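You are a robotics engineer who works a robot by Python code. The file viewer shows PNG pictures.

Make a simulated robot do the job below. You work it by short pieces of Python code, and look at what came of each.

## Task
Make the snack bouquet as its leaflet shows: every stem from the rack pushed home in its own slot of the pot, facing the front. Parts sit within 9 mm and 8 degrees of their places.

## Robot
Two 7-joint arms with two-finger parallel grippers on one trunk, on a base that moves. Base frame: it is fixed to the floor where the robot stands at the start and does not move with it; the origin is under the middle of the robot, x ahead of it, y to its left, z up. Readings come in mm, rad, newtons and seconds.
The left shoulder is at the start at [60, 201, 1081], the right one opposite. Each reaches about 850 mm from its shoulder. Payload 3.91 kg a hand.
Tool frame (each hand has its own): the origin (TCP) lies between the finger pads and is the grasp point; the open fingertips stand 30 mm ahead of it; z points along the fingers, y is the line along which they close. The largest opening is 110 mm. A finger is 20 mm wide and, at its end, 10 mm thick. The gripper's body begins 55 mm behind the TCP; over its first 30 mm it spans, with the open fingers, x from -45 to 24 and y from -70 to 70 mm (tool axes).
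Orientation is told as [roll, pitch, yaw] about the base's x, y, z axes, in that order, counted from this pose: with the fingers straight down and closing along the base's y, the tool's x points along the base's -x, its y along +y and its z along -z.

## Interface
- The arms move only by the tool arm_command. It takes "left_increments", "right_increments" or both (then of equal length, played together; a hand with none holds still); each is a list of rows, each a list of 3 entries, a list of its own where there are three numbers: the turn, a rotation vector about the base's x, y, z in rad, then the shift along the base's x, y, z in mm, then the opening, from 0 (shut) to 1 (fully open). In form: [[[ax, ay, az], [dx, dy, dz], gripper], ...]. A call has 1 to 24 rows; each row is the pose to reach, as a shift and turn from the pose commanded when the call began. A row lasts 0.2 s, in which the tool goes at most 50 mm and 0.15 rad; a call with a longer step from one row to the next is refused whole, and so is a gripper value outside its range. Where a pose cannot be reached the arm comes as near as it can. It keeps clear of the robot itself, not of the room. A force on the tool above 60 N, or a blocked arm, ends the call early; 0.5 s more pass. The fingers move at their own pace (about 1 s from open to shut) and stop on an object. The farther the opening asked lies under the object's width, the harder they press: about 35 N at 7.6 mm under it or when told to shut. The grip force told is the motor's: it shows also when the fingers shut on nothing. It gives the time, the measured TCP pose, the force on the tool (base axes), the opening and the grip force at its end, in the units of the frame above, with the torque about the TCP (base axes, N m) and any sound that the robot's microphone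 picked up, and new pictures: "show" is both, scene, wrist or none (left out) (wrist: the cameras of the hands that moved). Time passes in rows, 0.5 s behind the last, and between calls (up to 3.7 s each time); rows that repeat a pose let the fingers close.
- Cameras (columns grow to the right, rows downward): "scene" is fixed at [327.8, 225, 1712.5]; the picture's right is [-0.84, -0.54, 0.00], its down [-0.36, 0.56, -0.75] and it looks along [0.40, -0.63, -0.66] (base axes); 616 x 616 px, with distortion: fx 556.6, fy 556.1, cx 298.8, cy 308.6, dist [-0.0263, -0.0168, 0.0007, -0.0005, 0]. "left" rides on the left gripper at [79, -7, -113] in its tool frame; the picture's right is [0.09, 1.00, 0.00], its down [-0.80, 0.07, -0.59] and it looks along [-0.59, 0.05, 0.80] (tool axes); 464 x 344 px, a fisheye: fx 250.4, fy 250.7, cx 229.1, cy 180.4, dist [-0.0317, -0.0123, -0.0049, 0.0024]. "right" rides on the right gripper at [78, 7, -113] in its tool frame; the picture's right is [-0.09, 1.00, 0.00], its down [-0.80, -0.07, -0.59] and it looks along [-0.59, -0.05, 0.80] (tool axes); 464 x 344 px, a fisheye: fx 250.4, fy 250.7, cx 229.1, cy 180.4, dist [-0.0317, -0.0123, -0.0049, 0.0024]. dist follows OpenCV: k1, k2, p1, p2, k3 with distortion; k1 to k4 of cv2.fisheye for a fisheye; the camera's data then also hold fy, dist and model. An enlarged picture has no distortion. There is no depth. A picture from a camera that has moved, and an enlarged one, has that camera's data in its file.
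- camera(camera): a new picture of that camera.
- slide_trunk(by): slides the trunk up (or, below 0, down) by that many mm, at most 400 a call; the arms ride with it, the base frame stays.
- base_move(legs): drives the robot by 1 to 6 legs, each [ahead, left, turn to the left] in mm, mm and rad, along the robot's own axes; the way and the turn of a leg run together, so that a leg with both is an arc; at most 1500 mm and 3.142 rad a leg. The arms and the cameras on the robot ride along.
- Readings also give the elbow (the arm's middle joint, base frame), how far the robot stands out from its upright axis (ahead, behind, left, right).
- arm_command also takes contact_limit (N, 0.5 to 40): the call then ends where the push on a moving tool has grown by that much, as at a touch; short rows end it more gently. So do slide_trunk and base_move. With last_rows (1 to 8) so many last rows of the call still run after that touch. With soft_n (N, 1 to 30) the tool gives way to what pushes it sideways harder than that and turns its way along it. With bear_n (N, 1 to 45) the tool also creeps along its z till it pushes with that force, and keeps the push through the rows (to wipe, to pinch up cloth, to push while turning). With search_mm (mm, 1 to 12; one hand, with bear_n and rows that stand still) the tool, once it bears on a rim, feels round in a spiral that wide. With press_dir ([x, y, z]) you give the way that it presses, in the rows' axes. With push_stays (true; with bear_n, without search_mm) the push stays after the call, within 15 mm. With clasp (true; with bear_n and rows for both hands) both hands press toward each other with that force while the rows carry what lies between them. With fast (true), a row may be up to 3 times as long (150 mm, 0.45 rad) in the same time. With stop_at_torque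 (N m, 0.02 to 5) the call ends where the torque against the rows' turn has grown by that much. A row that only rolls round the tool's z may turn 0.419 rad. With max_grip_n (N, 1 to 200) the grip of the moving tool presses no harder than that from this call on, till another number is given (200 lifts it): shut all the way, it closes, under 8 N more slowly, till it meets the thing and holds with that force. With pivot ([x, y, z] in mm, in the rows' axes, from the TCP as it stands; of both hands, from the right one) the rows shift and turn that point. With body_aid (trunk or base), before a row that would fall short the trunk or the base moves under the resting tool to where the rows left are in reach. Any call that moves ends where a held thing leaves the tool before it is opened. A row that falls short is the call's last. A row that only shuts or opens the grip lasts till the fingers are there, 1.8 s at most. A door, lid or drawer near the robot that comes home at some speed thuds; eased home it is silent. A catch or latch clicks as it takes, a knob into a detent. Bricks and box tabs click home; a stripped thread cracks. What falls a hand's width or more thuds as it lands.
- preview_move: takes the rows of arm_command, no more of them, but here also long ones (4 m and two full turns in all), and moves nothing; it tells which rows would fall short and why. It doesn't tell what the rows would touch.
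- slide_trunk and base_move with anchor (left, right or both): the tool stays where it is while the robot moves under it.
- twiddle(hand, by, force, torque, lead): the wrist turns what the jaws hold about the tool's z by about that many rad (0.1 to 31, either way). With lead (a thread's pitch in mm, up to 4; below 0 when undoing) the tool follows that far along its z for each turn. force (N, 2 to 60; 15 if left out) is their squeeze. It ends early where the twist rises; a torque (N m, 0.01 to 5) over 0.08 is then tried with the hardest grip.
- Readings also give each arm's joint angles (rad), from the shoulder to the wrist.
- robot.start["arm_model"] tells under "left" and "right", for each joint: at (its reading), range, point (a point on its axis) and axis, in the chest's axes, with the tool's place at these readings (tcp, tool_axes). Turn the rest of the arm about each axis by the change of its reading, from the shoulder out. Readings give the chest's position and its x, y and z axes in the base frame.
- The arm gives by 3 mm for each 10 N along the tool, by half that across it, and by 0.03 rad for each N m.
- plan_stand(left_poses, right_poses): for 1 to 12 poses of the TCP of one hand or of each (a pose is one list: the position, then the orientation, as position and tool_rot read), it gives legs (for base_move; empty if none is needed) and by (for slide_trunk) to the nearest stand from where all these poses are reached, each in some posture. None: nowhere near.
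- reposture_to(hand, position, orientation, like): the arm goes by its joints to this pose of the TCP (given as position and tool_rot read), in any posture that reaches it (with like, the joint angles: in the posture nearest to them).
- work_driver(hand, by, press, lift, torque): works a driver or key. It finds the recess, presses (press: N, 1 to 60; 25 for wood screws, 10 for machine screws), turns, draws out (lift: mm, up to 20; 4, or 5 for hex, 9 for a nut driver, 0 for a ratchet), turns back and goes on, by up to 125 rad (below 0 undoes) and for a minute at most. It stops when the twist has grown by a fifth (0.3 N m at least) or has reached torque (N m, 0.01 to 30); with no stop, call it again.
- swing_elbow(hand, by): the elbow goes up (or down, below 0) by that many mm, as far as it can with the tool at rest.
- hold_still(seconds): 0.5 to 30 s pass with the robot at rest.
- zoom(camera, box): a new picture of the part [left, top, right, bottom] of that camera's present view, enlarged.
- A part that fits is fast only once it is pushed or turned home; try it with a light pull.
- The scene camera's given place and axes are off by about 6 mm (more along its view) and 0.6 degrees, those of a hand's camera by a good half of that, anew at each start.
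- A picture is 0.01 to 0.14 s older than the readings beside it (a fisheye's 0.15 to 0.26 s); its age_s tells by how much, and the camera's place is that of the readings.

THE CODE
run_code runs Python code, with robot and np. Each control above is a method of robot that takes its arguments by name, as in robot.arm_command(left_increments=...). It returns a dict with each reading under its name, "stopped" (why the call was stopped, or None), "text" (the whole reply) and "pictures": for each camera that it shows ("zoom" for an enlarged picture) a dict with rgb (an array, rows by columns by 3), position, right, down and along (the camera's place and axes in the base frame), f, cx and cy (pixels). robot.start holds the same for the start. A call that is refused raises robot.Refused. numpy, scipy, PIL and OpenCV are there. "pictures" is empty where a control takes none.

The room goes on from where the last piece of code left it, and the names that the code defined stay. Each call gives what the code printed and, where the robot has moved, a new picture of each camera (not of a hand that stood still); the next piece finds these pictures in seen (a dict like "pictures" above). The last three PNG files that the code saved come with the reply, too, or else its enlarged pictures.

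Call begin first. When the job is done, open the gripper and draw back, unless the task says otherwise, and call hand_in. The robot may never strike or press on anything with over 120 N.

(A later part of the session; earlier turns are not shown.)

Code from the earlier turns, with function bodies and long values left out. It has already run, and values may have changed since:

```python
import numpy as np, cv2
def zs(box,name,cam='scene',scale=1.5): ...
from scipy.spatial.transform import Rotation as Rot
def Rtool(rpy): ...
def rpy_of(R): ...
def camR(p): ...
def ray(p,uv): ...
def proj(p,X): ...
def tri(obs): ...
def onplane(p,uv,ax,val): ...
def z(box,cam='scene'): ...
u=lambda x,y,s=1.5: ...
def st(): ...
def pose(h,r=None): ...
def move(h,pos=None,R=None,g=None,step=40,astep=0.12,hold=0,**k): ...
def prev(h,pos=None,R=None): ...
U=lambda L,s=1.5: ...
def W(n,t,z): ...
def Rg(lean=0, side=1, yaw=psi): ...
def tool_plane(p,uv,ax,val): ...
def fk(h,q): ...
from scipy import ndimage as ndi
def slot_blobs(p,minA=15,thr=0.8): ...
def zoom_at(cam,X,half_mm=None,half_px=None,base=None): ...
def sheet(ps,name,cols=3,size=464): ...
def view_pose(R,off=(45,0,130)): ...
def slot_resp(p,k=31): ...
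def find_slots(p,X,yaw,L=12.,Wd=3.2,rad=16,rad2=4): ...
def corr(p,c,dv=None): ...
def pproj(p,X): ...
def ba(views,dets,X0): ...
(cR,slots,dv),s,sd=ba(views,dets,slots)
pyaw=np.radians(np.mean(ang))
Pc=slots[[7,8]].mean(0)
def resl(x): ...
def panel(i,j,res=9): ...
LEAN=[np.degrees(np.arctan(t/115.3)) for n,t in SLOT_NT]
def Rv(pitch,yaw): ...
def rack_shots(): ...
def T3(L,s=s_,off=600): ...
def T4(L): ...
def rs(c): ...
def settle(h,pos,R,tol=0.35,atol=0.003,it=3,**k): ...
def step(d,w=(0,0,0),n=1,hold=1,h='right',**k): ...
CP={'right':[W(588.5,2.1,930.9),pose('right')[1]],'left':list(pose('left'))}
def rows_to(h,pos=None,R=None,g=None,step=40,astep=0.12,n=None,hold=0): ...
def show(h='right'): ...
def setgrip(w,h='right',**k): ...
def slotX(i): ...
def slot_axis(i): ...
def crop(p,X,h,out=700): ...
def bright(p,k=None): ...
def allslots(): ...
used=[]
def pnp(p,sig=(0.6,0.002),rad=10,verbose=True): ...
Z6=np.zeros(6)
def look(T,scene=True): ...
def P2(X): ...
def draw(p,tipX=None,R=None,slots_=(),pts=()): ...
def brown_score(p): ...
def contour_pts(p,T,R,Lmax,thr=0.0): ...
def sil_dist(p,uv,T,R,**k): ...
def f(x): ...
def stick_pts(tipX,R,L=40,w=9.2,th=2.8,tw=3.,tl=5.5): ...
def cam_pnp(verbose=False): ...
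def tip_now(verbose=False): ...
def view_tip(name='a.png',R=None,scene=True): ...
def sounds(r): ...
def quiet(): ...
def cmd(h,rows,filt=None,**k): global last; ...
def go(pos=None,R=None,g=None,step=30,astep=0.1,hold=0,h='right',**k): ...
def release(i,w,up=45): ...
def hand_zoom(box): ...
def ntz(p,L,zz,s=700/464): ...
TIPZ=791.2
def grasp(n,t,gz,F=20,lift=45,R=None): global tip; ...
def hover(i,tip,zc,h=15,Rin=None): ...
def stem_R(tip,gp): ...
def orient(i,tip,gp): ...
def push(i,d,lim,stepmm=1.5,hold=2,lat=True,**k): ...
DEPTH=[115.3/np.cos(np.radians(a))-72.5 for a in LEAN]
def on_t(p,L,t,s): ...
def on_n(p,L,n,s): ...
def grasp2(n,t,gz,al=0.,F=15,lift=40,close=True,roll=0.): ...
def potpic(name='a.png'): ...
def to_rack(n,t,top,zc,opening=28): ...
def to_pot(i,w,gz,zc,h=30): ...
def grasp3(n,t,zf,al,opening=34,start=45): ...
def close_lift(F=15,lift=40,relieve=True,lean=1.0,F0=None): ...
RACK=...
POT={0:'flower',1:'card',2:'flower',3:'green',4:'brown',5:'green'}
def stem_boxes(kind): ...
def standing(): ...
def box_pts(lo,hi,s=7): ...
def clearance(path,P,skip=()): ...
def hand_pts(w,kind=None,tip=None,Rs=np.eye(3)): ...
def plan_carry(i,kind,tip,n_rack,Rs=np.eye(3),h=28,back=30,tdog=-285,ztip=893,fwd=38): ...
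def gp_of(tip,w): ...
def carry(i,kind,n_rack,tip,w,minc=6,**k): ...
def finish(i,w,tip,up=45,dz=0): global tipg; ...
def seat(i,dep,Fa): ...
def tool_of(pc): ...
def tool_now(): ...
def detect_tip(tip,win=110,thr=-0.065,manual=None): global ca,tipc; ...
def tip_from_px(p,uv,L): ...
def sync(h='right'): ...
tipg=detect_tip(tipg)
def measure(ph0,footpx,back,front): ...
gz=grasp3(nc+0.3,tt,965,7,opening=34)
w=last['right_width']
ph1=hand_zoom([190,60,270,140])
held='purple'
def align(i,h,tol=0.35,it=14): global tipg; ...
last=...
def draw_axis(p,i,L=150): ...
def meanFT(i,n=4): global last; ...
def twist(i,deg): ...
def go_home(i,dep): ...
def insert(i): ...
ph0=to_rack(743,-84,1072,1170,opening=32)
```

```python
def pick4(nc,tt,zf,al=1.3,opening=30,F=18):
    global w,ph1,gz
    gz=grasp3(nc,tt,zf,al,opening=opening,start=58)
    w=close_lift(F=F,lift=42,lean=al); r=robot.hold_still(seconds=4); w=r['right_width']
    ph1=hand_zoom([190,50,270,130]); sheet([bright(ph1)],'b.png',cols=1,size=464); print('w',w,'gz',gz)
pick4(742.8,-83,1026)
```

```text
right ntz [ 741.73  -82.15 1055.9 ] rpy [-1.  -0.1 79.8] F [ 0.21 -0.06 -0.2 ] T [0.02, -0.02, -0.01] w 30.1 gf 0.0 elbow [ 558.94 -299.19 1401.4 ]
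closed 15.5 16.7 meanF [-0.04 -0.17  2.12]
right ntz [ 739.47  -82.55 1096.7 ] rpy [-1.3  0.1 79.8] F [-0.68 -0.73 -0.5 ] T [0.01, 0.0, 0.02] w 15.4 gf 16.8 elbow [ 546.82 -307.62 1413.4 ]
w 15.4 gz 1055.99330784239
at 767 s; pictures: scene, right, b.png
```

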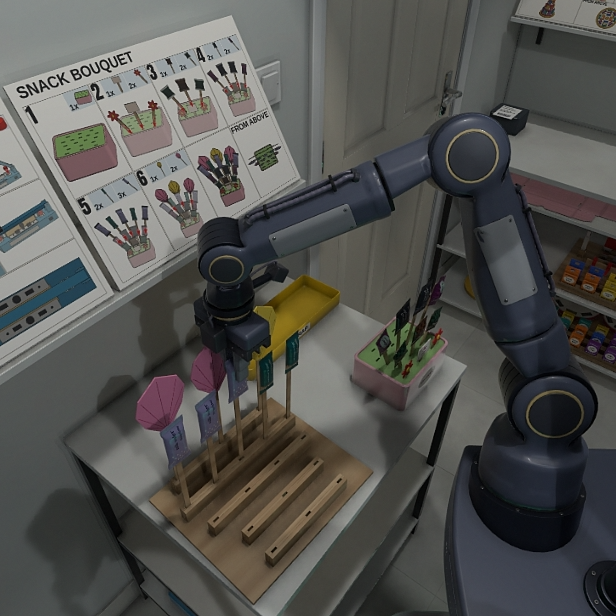

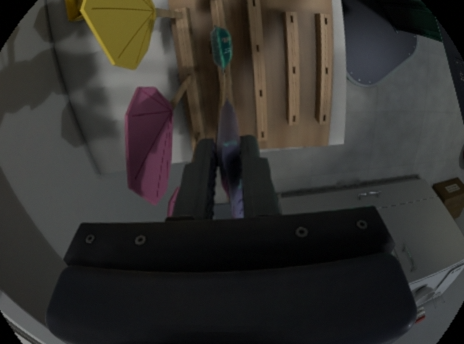

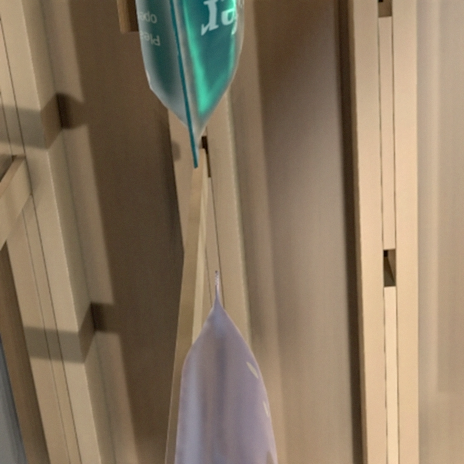

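```python
RACK.pop('v3'); held='violet'
tip=tip_from_px(ph1,(199,150),gz-TIPZ+3); print(tip)
tip=carry(10,held,754,tip,w,back=25,tdog=-285,fwd=38)
```

```text
[  0.99  -9.52 267.79]
[(6.0, 'rails'), (21.3, 'v2'), (14.8, 't2'), (40.0, 't2'), (22.1, 'pot'), (17.0, 'pot')]
right ntz [ 682.59 -294.95 1125.  ] rpy [ 0.1 25.8 81. ] F [ 0.07 -0.39 -0.2 ] T [0.0, 0.0, 0.04] w 15.4 gf 16.2 elbow [ 457.32 -377.02 1448.3 ]
pnp inl 7 / 8 med 0.06 dv [-0.21  0.17  0.9 ] [-0.03  0.18 -0.07]
tip tool [  0.05  -9.59 267.79] width mm 3.45 pot [23.11 70.39 25.05]
pnp inl 7 / 8 med 0.08 dv [-0.21  0.17  0.85] [-0.03  0.19 -0.06]
at 779 s; pictures: scene, right, a.png
```

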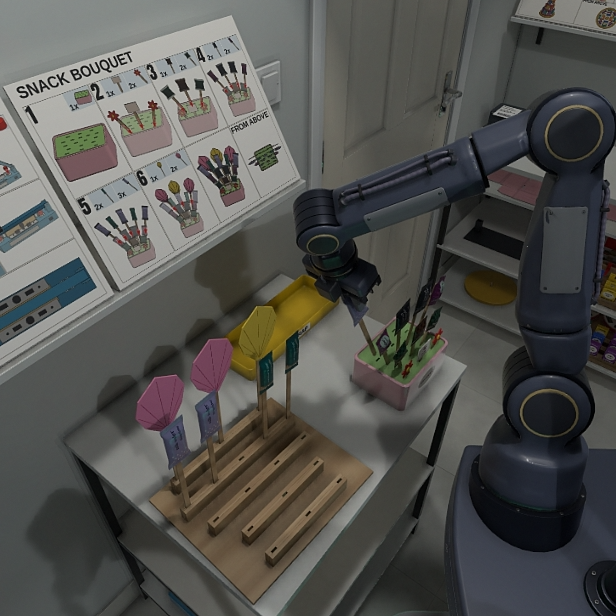

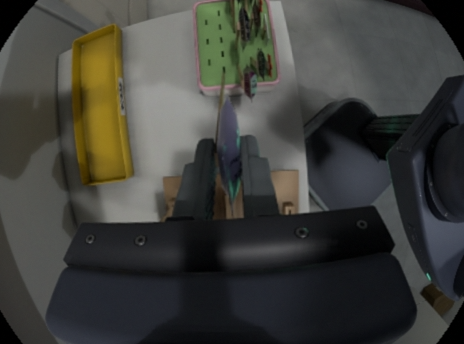

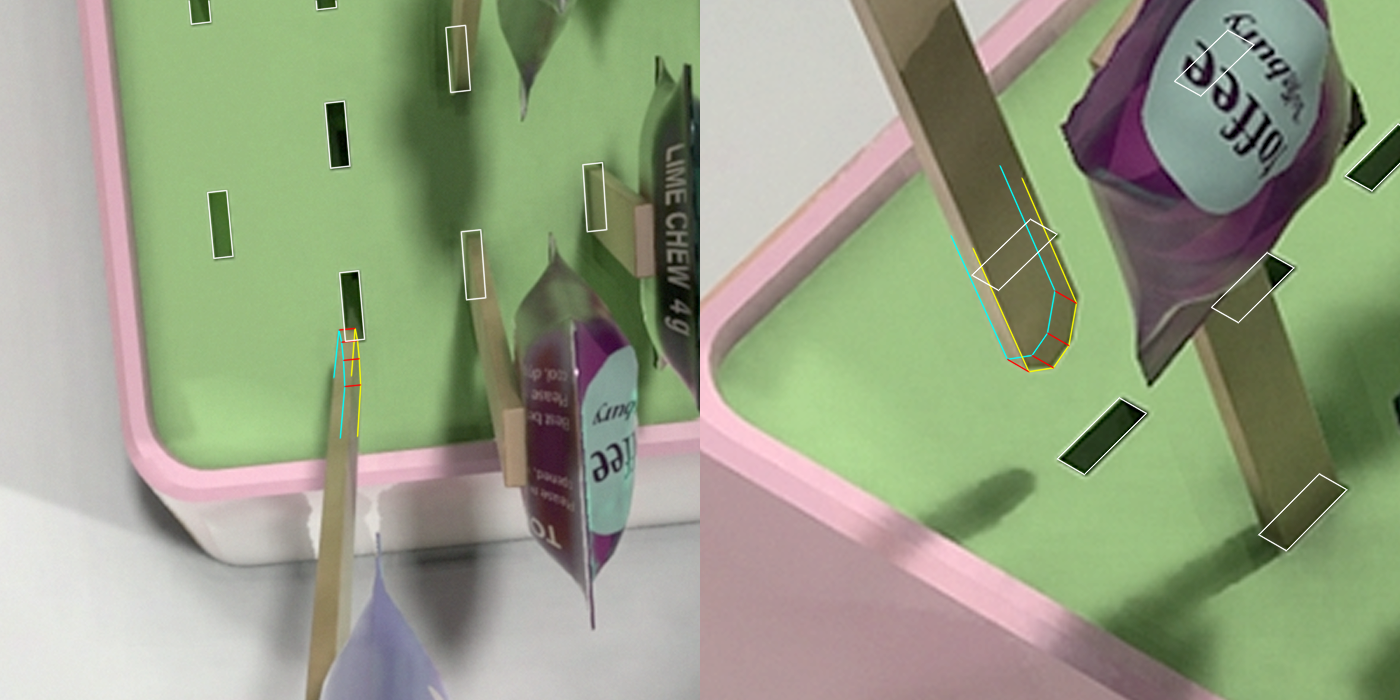

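```python
finish(10,w,tip,up=60); potpic()
ph0=to_rack(742,-213,1059,1180,opening=32); sheet([bright(ph0)],'b.png',cols=1,size=800)
```

```text
pnp inl 7 / 8 med 0.08 dv [-0.21  0.17  0.86] [-0.03  0.19 -0.06]
tip tool [  0.09  -9.59 267.79] width mm 3.51 pot [23.09 70.34 25.03]
stem tilt in hand [0.25 0.   0.  ]
pnp inl 7 / 8 med 0.09 dv [-0.02 -0.04  0.23] [-0.21  0.02 -0.  ]
tip tool [  0.15  -9.75 267.79] width mm 3.4 pot [23.19 60.01  8.25]
align [[-0.0, 0.2, -4.0], [-0.9, 0.2, -2.6], [0.7, 0.6, -0.1], [0.7, 0.5, -0.1], [-0.8, 0.9, 0.1], [-0.4, 0.1, 0.6], [0.4, 1.0, 0.6]]
push 12 depth 6.9 off [ 0.14 -1.    0.49] Flat [ 0.08 -0.16  0.08] Fax -0.2 w 15.4
push 12 depth 19.6 off [-0.04  0.2  -0.1 ] Flat [ 0.12 -0.11  0.05] Fax -0.1 w 15.4
push 12 depth 30.8 off [ 0.56 -0.55  0.27] Flat [-0.37  0.13 -0.07] Fax -0.2 w 15.4
push 12 depth 42.9 off [-0.59 -0.84  0.41] Flat [ 0.01  0.42 -0.21] Fax -0.1 w 15.4
push 10.9 depth 54.8 off [-0.66 -0.24  0.12] Flat [ 0.61  0.01 -0.01] Fax -0.2 w 15.4
push 1.6 depth 56.7 off [-0.42  0.19 -0.09] Flat [-0.6   0.02 -0.01] Fax -0.4 w 15.4
push 1.6 depth 57.3 off [-0.25  0.29 -0.14] Flat [-0.8   0.43 -0.21] Fax 2.4 w 15.4
push 1.6 depth 56.2 off [-0.57  0.34 -0.16] Flat [-0.17 -0.04  0.02] Fax 4.9 w 15.4
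seated 56.2 expected 55.8 F 4.9
right ntz [ 682.23 -309.03 1099.8 ] rpy [ 0.2 26.1 81.5] F [-0.84  0.16 -0.2 ] T [0.02, 0.01, 0.03] w 23.1 gf 0.0 elbow [ 462.8  -375.85 1443.7 ]
right ntz [ 742.65 -213.48 1100.6 ] rpy [-0.1  0.2 79.5] F [-0.36  0.34  0.2 ] T [-0.04, 0.0, -0.01] w 32.3 gf 0.1 elbow [ 495.96 -363.5  1436.9 ]
at 819 s; pictures: scene, right, a.png, b.png
```

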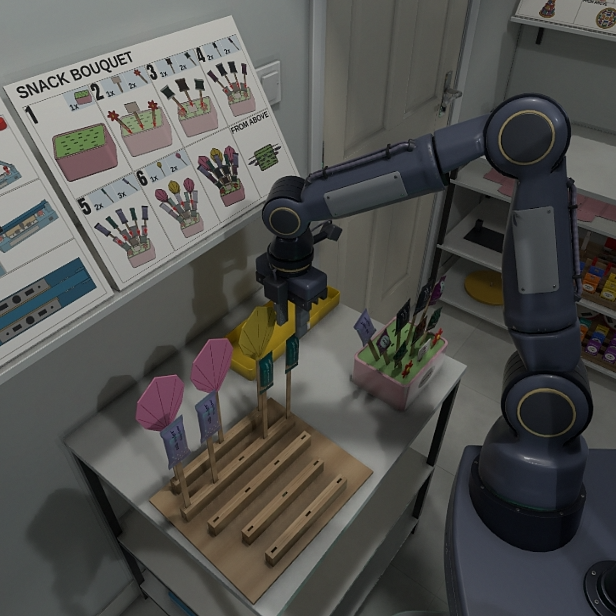

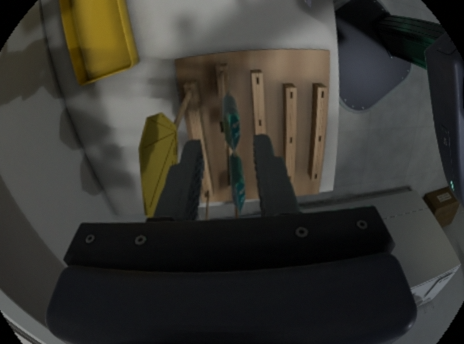

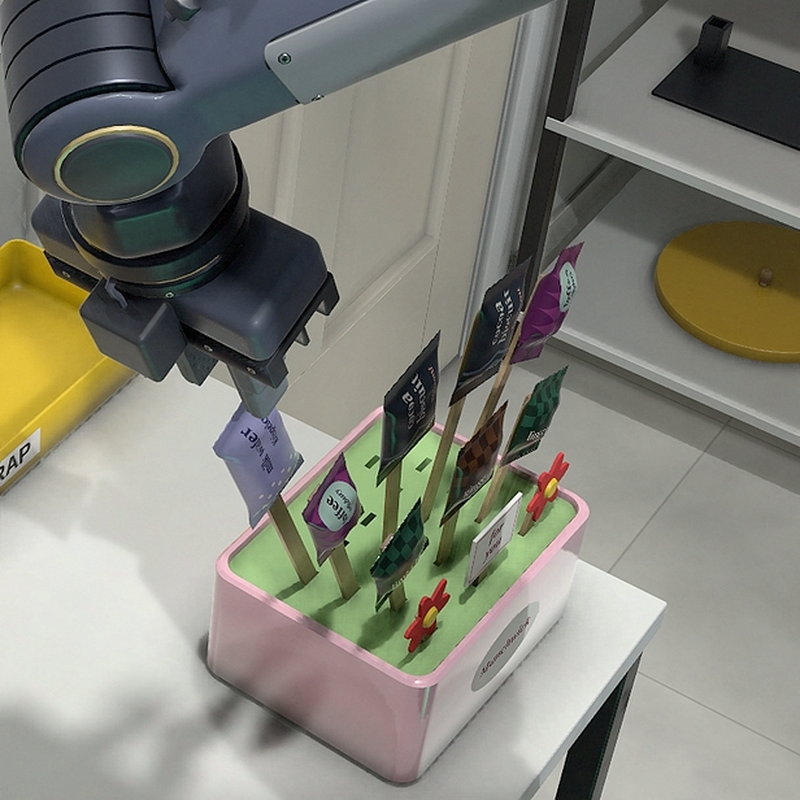

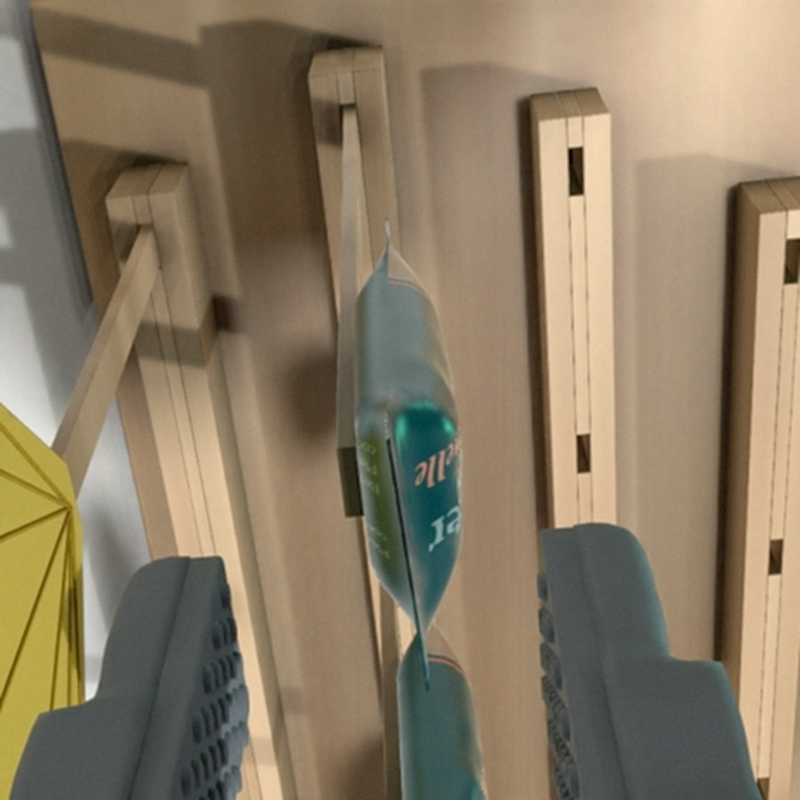

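```python
nc,tt,zs_=measure(ph0,(349,104),(341,481),(462,470))
pick4(nc+0.3,tt,1020)
```

```text
foot [ 754.95 -215.6   822.  ] stick back top [ 749.47 -210.8  1033.99] front [ 733.47 -210.8  1034.06]
right ntz [ 739.26 -210.93 1049.2 ] rpy [-1.   0.  79.9] F [-0.27 -0.76  0.3 ] T [0.02, -0.03, 0.01] w 30.3 gf 0.0 elbow [ 514.72 -353.59 1424.1 ]
closed 15.4 16.9 meanF [0.48 0.09 2.24]
right ntz [ 739.   -210.06 1090.2 ] rpy [-1.4  0.1 79.5] F [ 0.25 -0.26  0.3 ] T [-0.01, -0.03, -0.02] w 15.4 gf 16.7 elbow [ 497.19 -361.86 1434.1 ]
w 15.4 gz 1049.99330784239
at 836 s; pictures: scene, right, b.png
```

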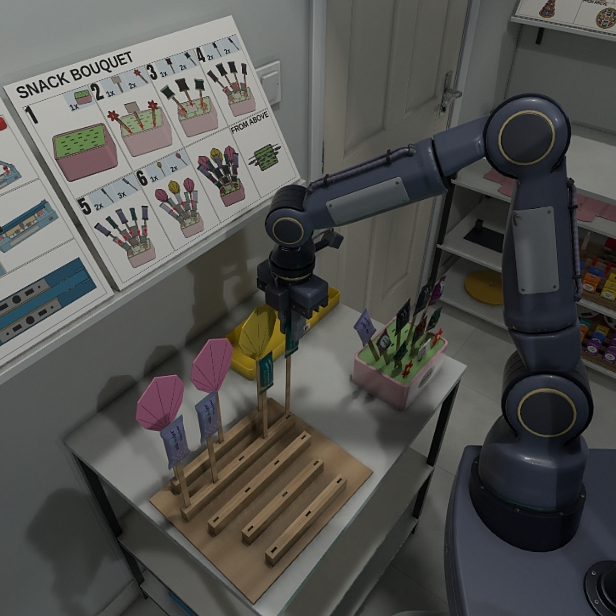

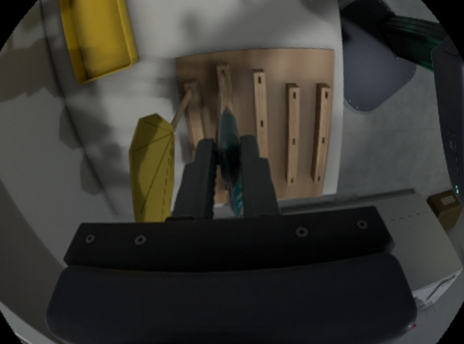

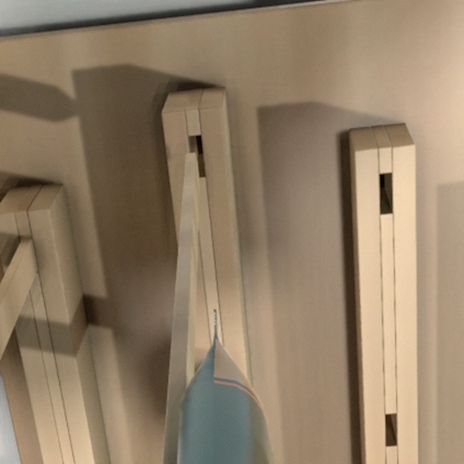

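```python
RACK.pop('t2'); held='teal'
tip=tip_from_px(ph1,(190,153),gz-TIPZ+3); print(tip)
tip=carry(11,held,753,tip,w,minc=5,back=38,tdog=-265,fwd=12)
```

```text
[  1.61 -11.96 261.79]
[(5.7, 'rails'), (33.6, 't1'), (33.7, 't1'), (42.5, 'pot10'), (24.9, 'pot'), (20.2, 'pot')]
right ntz [ 683.84 -389.57 1143.4 ] rpy [ 0.9 13.3 81.5] F [-0.31  1.16 -0.2 ] T [-0.01, -0.02, -0.04] w 15.4 gf 16.9 elbow [ 399.58 -402.02 1452.6 ]
pnp inl 6 / 7 med 0.09 dv [-0.11 -0.18  2.42] [-0.15  0.03  0.02]
tip tool [  0.15 -11.68 261.79] width mm 3.03 pot [20.41 33.34 29.78]
pnp inl 6 / 7 med 0.1 dv [-0.11 -0.18  2.38] [-0.15  0.03  0.02]
at 846 s; pictures: scene, right, a.png
```

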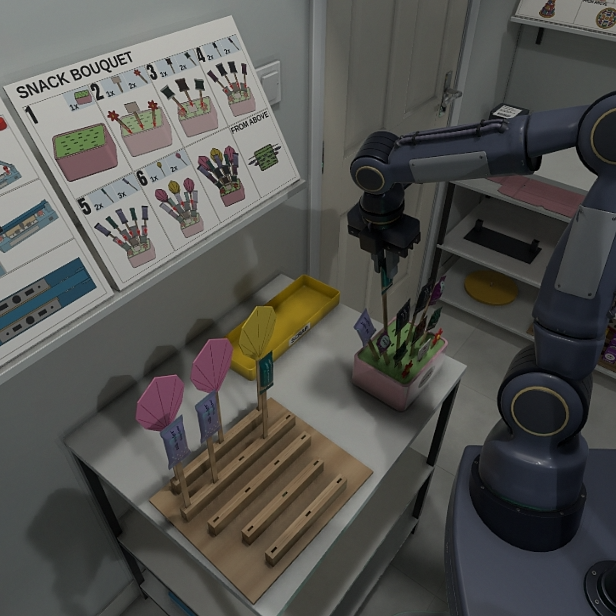

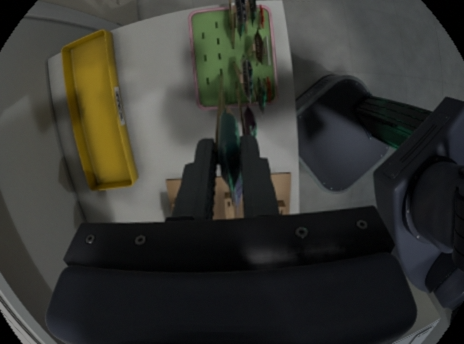

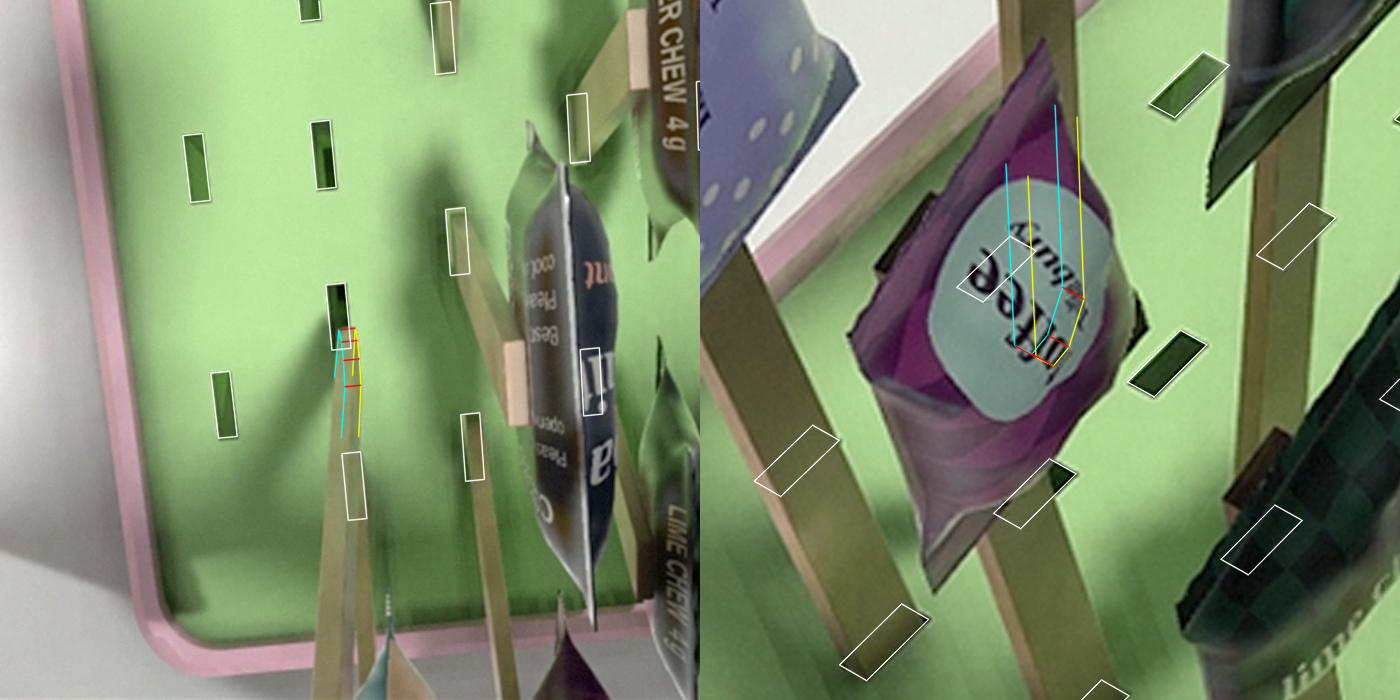

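```python
finish(11,w,tip,up=55); potpic()
ph0=to_rack(743,-18.5,1072,1180,opening=32); sheet([bright(ph0)],'b.png',cols=1,size=800)
```

```text
pnp inl 6 / 7 med 0.1 dv [-0.11 -0.18  2.47] [-0.14  0.03  0.03]
tip tool [  0.33 -11.84 261.79] width mm 3.26 pot [20.56 33.16 29.87]
stem tilt in hand [0.8 0.  0. ]
pnp inl 6 / 7 med 0.14 dv [-0.2  -0.16  0.06] [-0.25  0.07 -0.06]
tip tool [  0.5  -11.81 261.79] width mm 2.91 pot [23.06 27.86  9.87]
align [[0.0, 0.9, -4.9], [0.6, -0.5, 0.8], [0.4, -0.5, 0.7], [-0.5, -0.6, -0.5], [0.3, -0.3, -1.6]]
push 12 depth 5.6 off [-0.39 -0.15  0.04] Flat [ 0.28  0.21 -0.05] Fax -0.2 w 15.4
push 12 depth 19.0 off [ 0.1   0.72 -0.17] Flat [-0.01  0.03 -0.01] Fax -0.4 w 15.4
push 12 depth 30.6 off [-0.22 -0.38  0.09] Flat [ 0.07  0.46 -0.11] Fax 0.1 w 15.4
push 12 depth 42.6 off [-0.54 -0.29  0.07] Flat [-0.29  0.06 -0.01] Fax -0.3 w 15.4
push 1.6 depth 44.3 off [-0.38 -0.26  0.06] Flat [-0.34  0.44 -0.1 ] Fax 0.1 w 15.4
push 1.6 depth 46.6 off [-0.4  -0.43  0.1 ] Flat [ 0.22  0.55 -0.13] Fax -0.0 w 15.4
push 1.6 depth 48.2 off [-0.39 -0.45  0.1 ] Flat [-0.13  0.62 -0.14] Fax -0.3 w 15.4
push 1.6 depth 47.9 off [-0.52 -0.17  0.04] Flat [-0.56 -0.17  0.04] Fax 3.7 w 15.4
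push 1.6 depth 48.1 off [-0.92  0.93 -0.22] Flat [ 0.13 -0.23  0.05] Fax 6.6 w 15.4
seated 48.1 expected 45.9 F 6.6
right ntz [ 684.53 -395.24 1119.3 ] rpy [ 0.7 12.6 81.4] F [ 0.05  0.31 -0.1 ] T [0.01, -0.04, 0.03] w 23.2 gf 0.0 elbow [ 408.   -397.39 1452.4 ]
right ntz [ 742.48  -16.72 1112.6 ] rpy [ 0.5  0.  79.4] F [-0.13  0.18  0.5 ] T [0.02, 0.01, -0.04] w 32.2 gf 0.0 elbow [ 565.61 -265.01 1394.4 ]
at 884 s; pictures: scene, right, a.png, b.png
```

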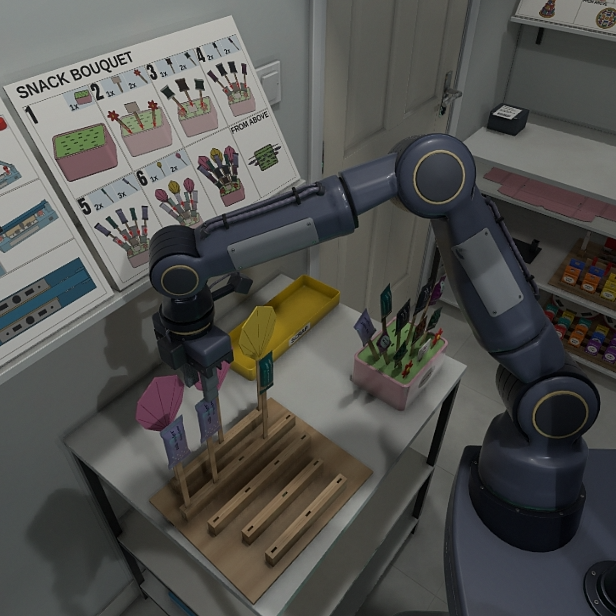

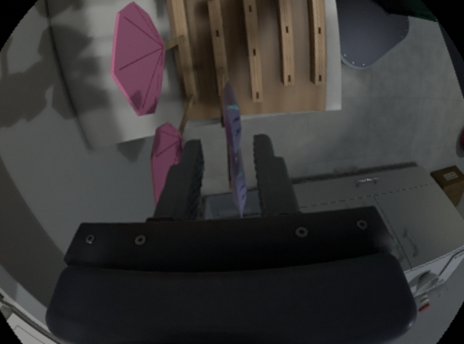

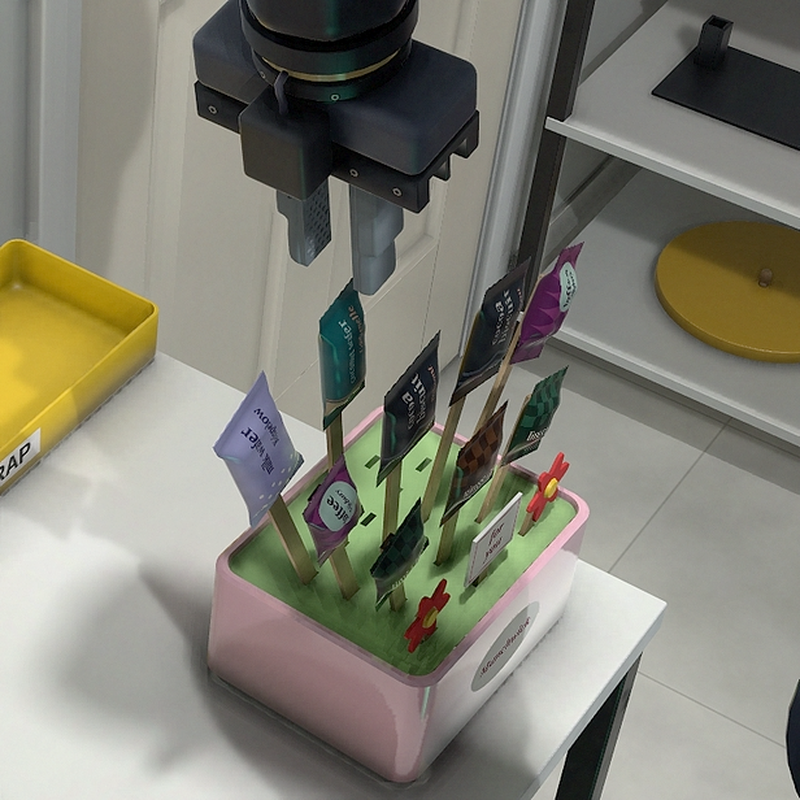

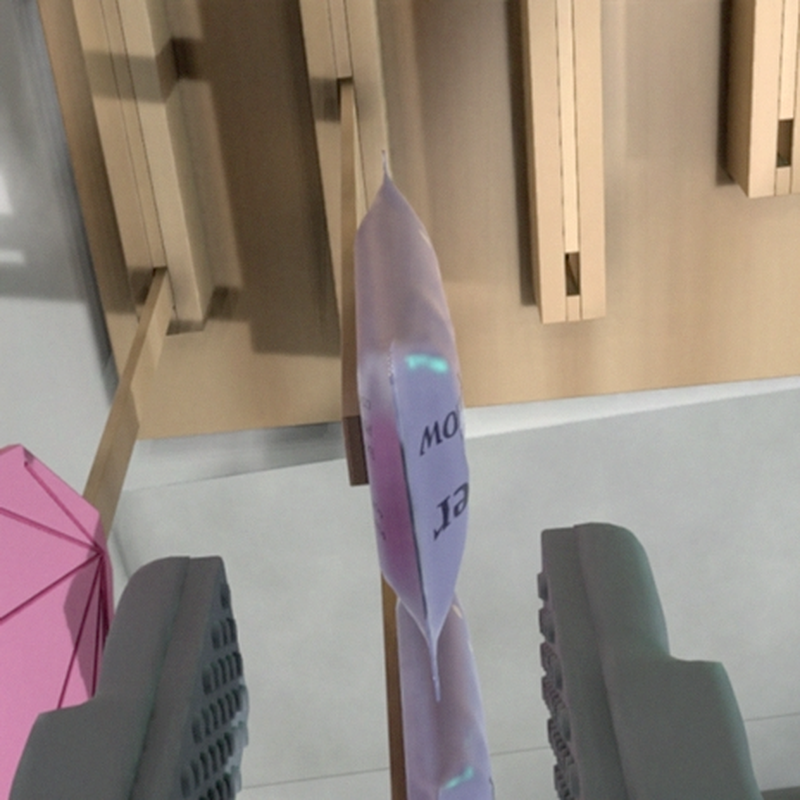

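```python
nc,tt,zs_=measure(ph0,(346,79),(346,450),(469,470))
pick4(nc+0.4,tt,1026)
RACK.pop('v2'); held='violet'; tip=np.array([0.5,-10.3,gz-TIPZ+2.5])
p0_,Rc_=tool_now(); print('expected px',pproj(ph1,[p0_+Rc_@(tip+[2.3,0,0])]))
tip=carry(12,held,754,tip,w,minc=5,back=40,tdog=-235,fwd=36)
```

```text
foot [754.83 -24.17 822.  ] stick back top [ 749.32  -19.37 1043.08] front [ 733.34  -19.37 1053.18]
right ntz [ 738.53  -19.65 1056.6 ] rpy [-1.3  0.1 79.8] F [-0.89  0.45 -0.1 ] T [0.03, 0.0, -0.02] w 30.4 gf 0.0 elbow [ 574.91 -253.82 1387.6 ]
closed 15.3 16.3 meanF [ 0.19 -0.01  0.08]
right ntz [ 739.82  -18.31 1099.1 ] rpy [-1.4  0.  79.8] F [1.75 1.02 0.5 ] T [-0.02, -0.03, 0.0] w 15.3 gf 16.3 elbow [ 562.54 -264.84 1396.4 ]
w 15.3 gz 1055.99330784239
expected px [[196.33 152.45]]
[(7.5, 'rails'), (21.8, 'v1'), (13.3, 't1'), (49.7, 't1'), (25.7, 'pot11'), (22.0, 'pot')]
right ntz [ 687.4  -482.36 1156.4 ] rpy [ 0.5 -0.1 81.1] F [ 0.72  0.53 -1.5 ] T [0.01, 0.0, -0.01] w 15.3 gf 16.0 elbow [ 403.84 -393.35 1456.4 ]
pnp inl 6 / 6 med 0.21 dv [-0.17  0.29 -0.2 ] [0.09 0.05 0.  ]
tip tool [ -0.11 -10.26 267.29] width mm 3.15 pot [22.92  0.13 28.57]
pnp inl 6 / 6 med 0.18 dv [-0.18  0.24 -0.11] [0.09 0.05 0.  ]
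at 916 s; pictures: scene, right, b.png, a.png
```

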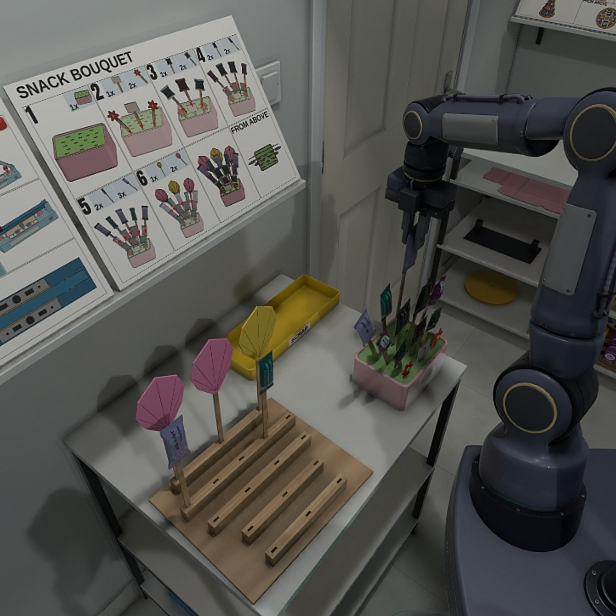

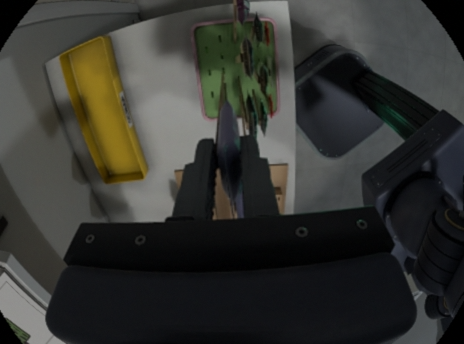

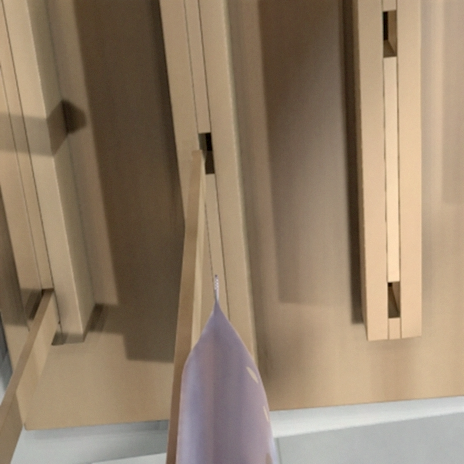

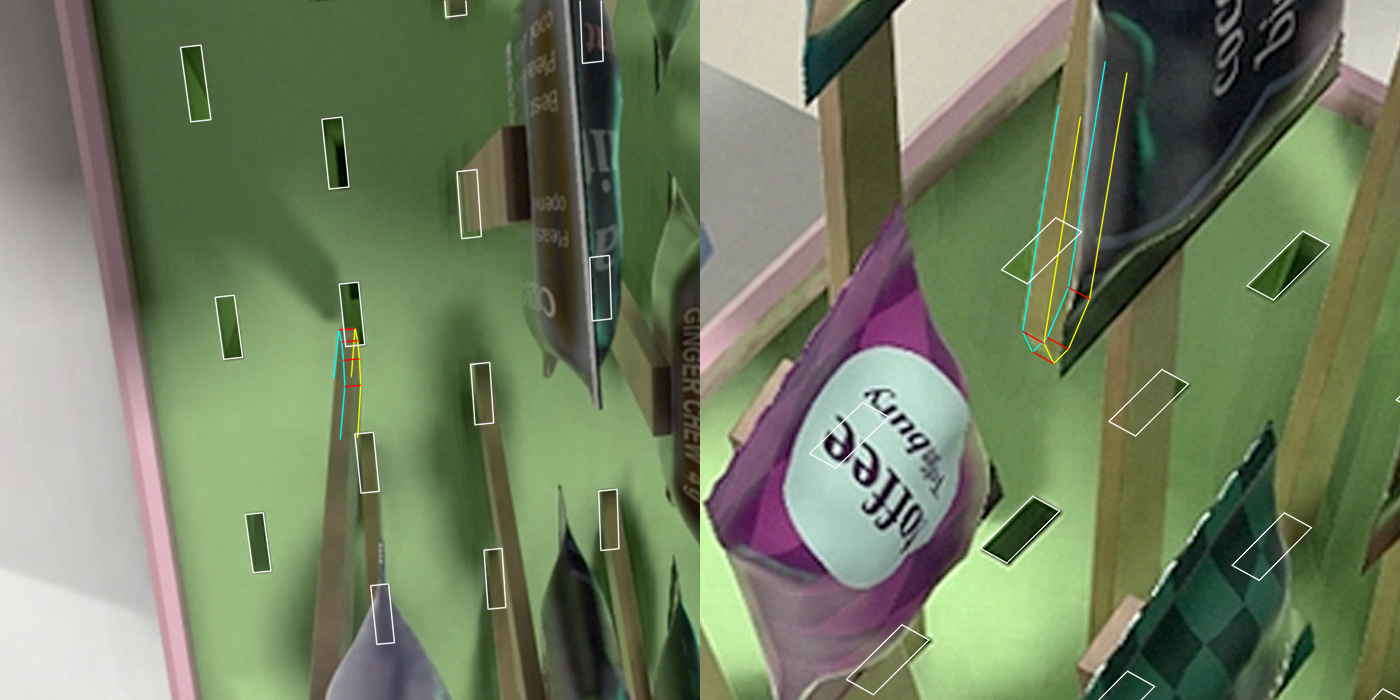

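```python
finish(12,w,tip,up=60); potpic()
ph0=to_rack(741.5,-147,1059,1190,opening=32); sheet([bright(ph0)],'b.png',cols=1,size=800)
```

```text
pnp inl 6 / 6 med 0.22 dv [-0.17  0.28 -0.2 ] [0.09 0.05 0.  ]
tip tool [ -0.25 -10.17 267.29] width mm 3.3 pot [22.83  0.27 28.58]
stem tilt in hand [0.4 0.  0. ]
pnp inl 5 / 5 med 0.35 dv [-0.18 -0.02  0.16] [0.01 0.37 0.02]
tip tool [ -0.51 -10.44 267.29] width mm 3.08 pot [22.75  0.59  8.99]
align [[0.4, -0.4, -4.0], [0.0, -0.8, -0.3]]
push 12 depth 6.3 off [0.08 1.26 0.  ] Flat [-0.1 -0.1  0. ] Fax 0.0 w 15.3
push 12 depth 17.0 off [0.06 0.32 0.  ] Flat [-0.23 -0.01  0.  ] Fax -0.3 w 15.3
push 12 depth 31.1 off [-0.29 -0.53  0.  ] Flat [-0.1   0.29  0.  ] Fax -0.5 w 15.3
push 9.7 depth 40.9 off [ 0.78 -1.2   0.  ] Flat [-0.39 -0.15  0.  ] Fax -0.2 w 15.3
push 1.6 depth 42.0 off [ 0.71 -1.46  0.  ] Flat [-0.29  0.34  0.  ] Fax -0.1 w 15.3
push 1.6 depth 43.2 off [ 0.9  -1.59  0.  ] Flat [-0.63 -0.02  0.  ] Fax -0.3 w 15.3
push 1.6 depth 44.9 off [ 1.07 -1.34  0.  ] Flat [-0.38  0.02  0.  ] Fax 1.9 w 15.3
push 1.6 depth 44.5 off [ 1.02 -1.33  0.  ] Flat [-0.2  -0.36  0.  ] Fax 5.6 w 15.3
seated 44.5 expected 42.8 F 5.6
right ntz [ 689.   -483.91 1139.9 ] rpy [ 0.2  0.2 81.6] F [-0.42 -0.48 -0.6 ] T [0.03, -0.01, 0.01] w 23.2 gf 0.0 elbow [ 411.65 -389.84 1456.9 ]
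right ntz [ 741.04 -146.75 1101.5 ] rpy [-0.1  0.1 79.6] F [ 0.33 -0.14 -0.1 ] T [-0.01, 0.03, 0.0] w 32.1 gf 0.1 elbow [ 522.65 -338.69 1426.4 ]
at 951 s; pictures: scene, right, a.png, b.png
```

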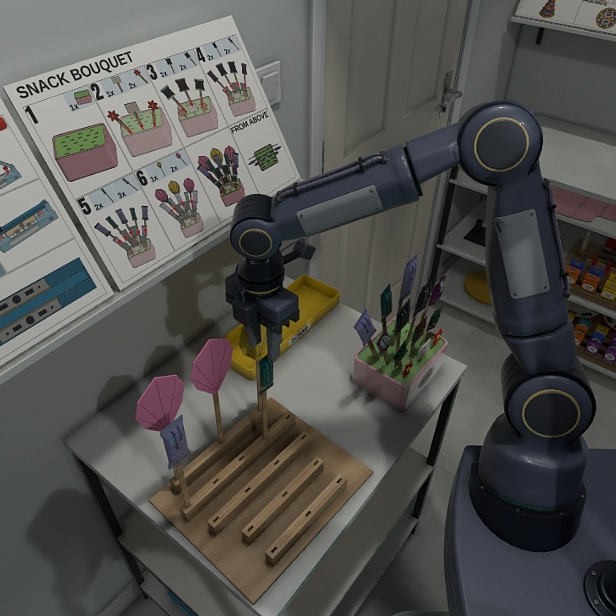

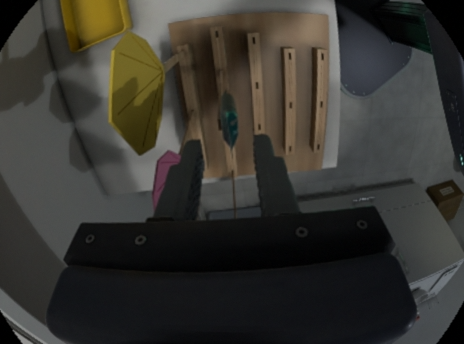

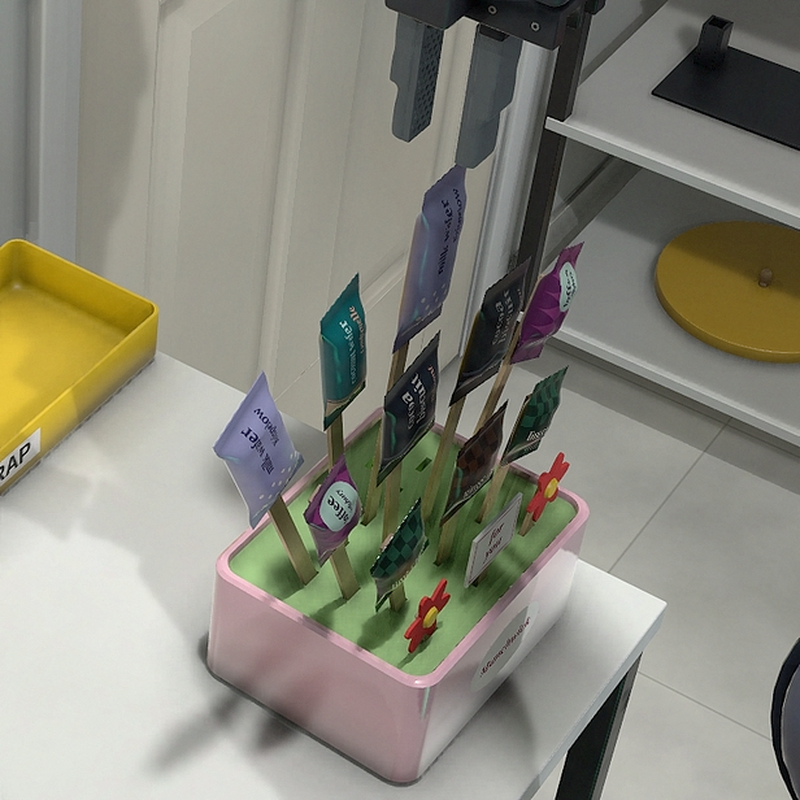

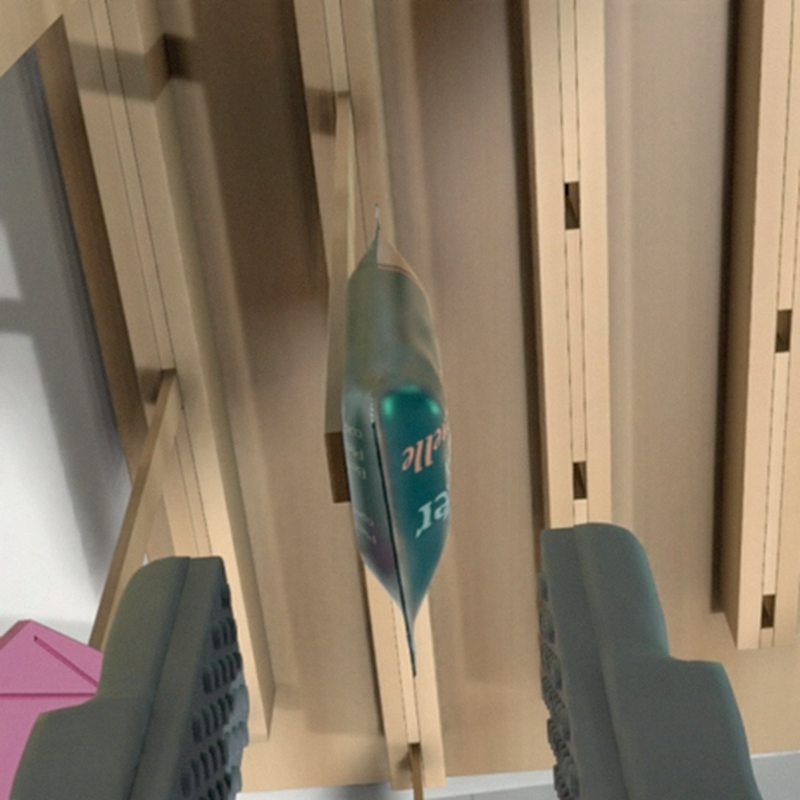

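```python
def find_slots(p,X,yaw,L=12.,Wd=3.2,rad=16,rad2=4):
    resp=np.clip(slot_resp(p),0,0.35).astype(np.float32); H,Wi=resp.shape
    im=cv2.GaussianBlur(np.asarray(p['rgb']).astype(np.float32),(0,0),0.8)
    notgreen=((im[...,0]-im[...,1])/(im[...,0]+im[...,1]+1)>-0.075)&(im[...,1]>14)
    notgreen=ndi.binary_opening(notgreen,np.ones((3,3)))
    valid=(~ndi.binary_dilation(notgreen,iterations=2)).astype(np.float32)
    n_=np.array([np.cos(yaw),np.sin(yaw),0]); t_=np.array([-np.sin(yaw),np.cos(yaw),0])
    maps=[];ok=[];cs=proj(p,X)
    for j,(x,c) in enumerate(zip(X,cs)):
        Lj=10.8/np.cos(np.radians(LEAN[j]))
        q=proj(p,[x+a*t_*Lj/2+b*n_*Wd/2 for a,b in((1,1),(1,-1),(-1,-1),(-1,1))])-c
        m=int(np.abs(q).max())+6; ss=8
        t=np.zeros(((2*m+1)*ss,)*2,np.uint8); cv2.fillConvexPoly(t,np.round((q+m+0.5)*ss-0.5).astype(np.int32),255)
        t=cv2.resize(t,(2*m+1,)*2,interpolation=cv2.INTER_AREA).astype(np.float32)/255
        ring=cv2.dilate(t,np.ones((7,7)))-t
        S_=m+rad; g=lambda A: cv2.getRectSubPix(A,(2*S_+1,2*S_+1),(float(c[0]),float(c[1])))
        rv_,v_=g(resp*valid),g(valid); cc=lambda A,k: cv2.matchTemplate(A,k,cv2.TM_CCORR)
        a_,b_=cc(v_,t),cc(v_,ring)
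        sc=cc(rv_,t)/np.maximum(a_,0.2*t.sum())-cc(rv_,ring)/np.maximum(b_,0.2*ring.sum())
        maps.append(sc); ok.append(j not in used and m<c[0]<Wi-m and m<c[1]<H-m and a_[rad,rad]>0.15*t.sum())
    if not any(ok): return {}
    tot=sum(m for m,o in zip(maps,ok) if o); gy,gx=np.unravel_index(np.argmax(tot),tot.shape); out={}
    for i,(m,o) in enumerate(zip(maps,ok)):
        if not o: continue
        mk=np.full_like(m,-9); ys=slice(max(1,gy-rad2),min(2*rad,gy+rad2+1)); xs=slice(max(1,gx-rad2),min(2*rad,gx+rad2+1)); mk[ys,xs]=m[ys,xs]
        y,x=np.unravel_index(np.argmax(mk),m.shape)
        if m[y,x]<0.1: continue
        dx=0.5*(m[y,x-1]-m[y,x+1])/(m[y,x-1]-2*m[y,x]+m[y,x+1]-1e-9); dy=0.5*(m[y-1,x]-m[y+1,x])/(m[y-1,x]-2*m[y,x]+m[y+1,x]-1e-9)
        out[i]=cs[i]+[x-rad+np.clip(dx,-1,1),y-rad+np.clip(dy,-1,1)]
    return out
nc,tt,zs_=measure(ph0,(343,93),(329,467),(451,460))
pick4(nc+0.3,tt,1020)
RACK.pop('t1'); held='teal'; tip=np.array([0.5,-11.3,gz-TIPZ+2])
tip=carry(13,held,753,tip,w,minc=5,back=40,tdog=-265,fwd=12)
b=corr(robot.camera(camera='right')['pictures']['right'],cR); pw=corr(zoom_at('right',Pc,half_mm=78,base=b),cR); dv=pnp(pw)
d=find_slots(corr(pw,Z6,dv),allslots(),pyaw,Wd=3.6,rad=5,rad2=3); print({i:np.round(d[i]-pproj(corr(pw,Z6,dv),[slotX(i)])[0],2) for i in d})
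```

```text
foot [ 755.45 -152.25  822.  ] stick back top [ 750.08 -147.45 1034.4 ] front [ 734.14 -147.45 1035.73]
right ntz [ 740.84 -146.78 1049.  ] rpy [-1.3  0.2 79.5] F [-0.49 -0.7   0.5 ] T [0.0, 0.07, 0.02] w 30.0 gf 0.1 elbow [ 540.24 -328.99 1418.2 ]
closed 15.4 15.5 meanF [-0.11 -0.09  2.22]
right ntz [ 740.14 -146.81 1090.7 ] rpy [-1.3  0.3 79.6] F [-0.56 -0.3  -0.4 ] T [0.02, -0.01, 0.01] w 15.4 gf 15.2 elbow [ 524.01 -336.01 1426.8 ]
w 15.4 gz 1049.99330784239
[(6.8, 'rails'), (46.9, 'f3'), (49.7, 'pot10'), (44.7, 'pot10'), (24.7, 'pot12'), (20.2, 'pot')]
right ntz [ 688.97 -575.3  1141.8 ] rpy [  0.6 -13.   81.5] F [ 1.27 -0.28  0.3 ] T [0.04, 0.0, 0.0] w 15.4 gf 15.3 elbow [ 481.17 -410.38 1431.1 ]
pnp inl 5 / 5 med 0.08 dv [-0.05 -0.18  0.01] [-0.04  0.02 -0.  ]
tip tool [ -0.19  -8.98 260.79] width mm 2.76 pot [ 20.28 -33.96  28.31]
pnp inl 5 / 5 med 0.09 dv [-0.05 -0.19  0.02] [-0.04  0.02 -0.  ]
pnp inl 5 / 5 med 0.09 dv [-0.04 -0.18  0.01] [-0.04  0.02  0.  ]
{13: array([-0.38, -0.16]), 14: array([-0.01, -0.04]), 15: array([-0.05, -0.02]), 16: array([0.03, 0.06]), 17: array([0.2 , 0.06])}
at 982 s; pictures: scene, right, b.png, a.png
```

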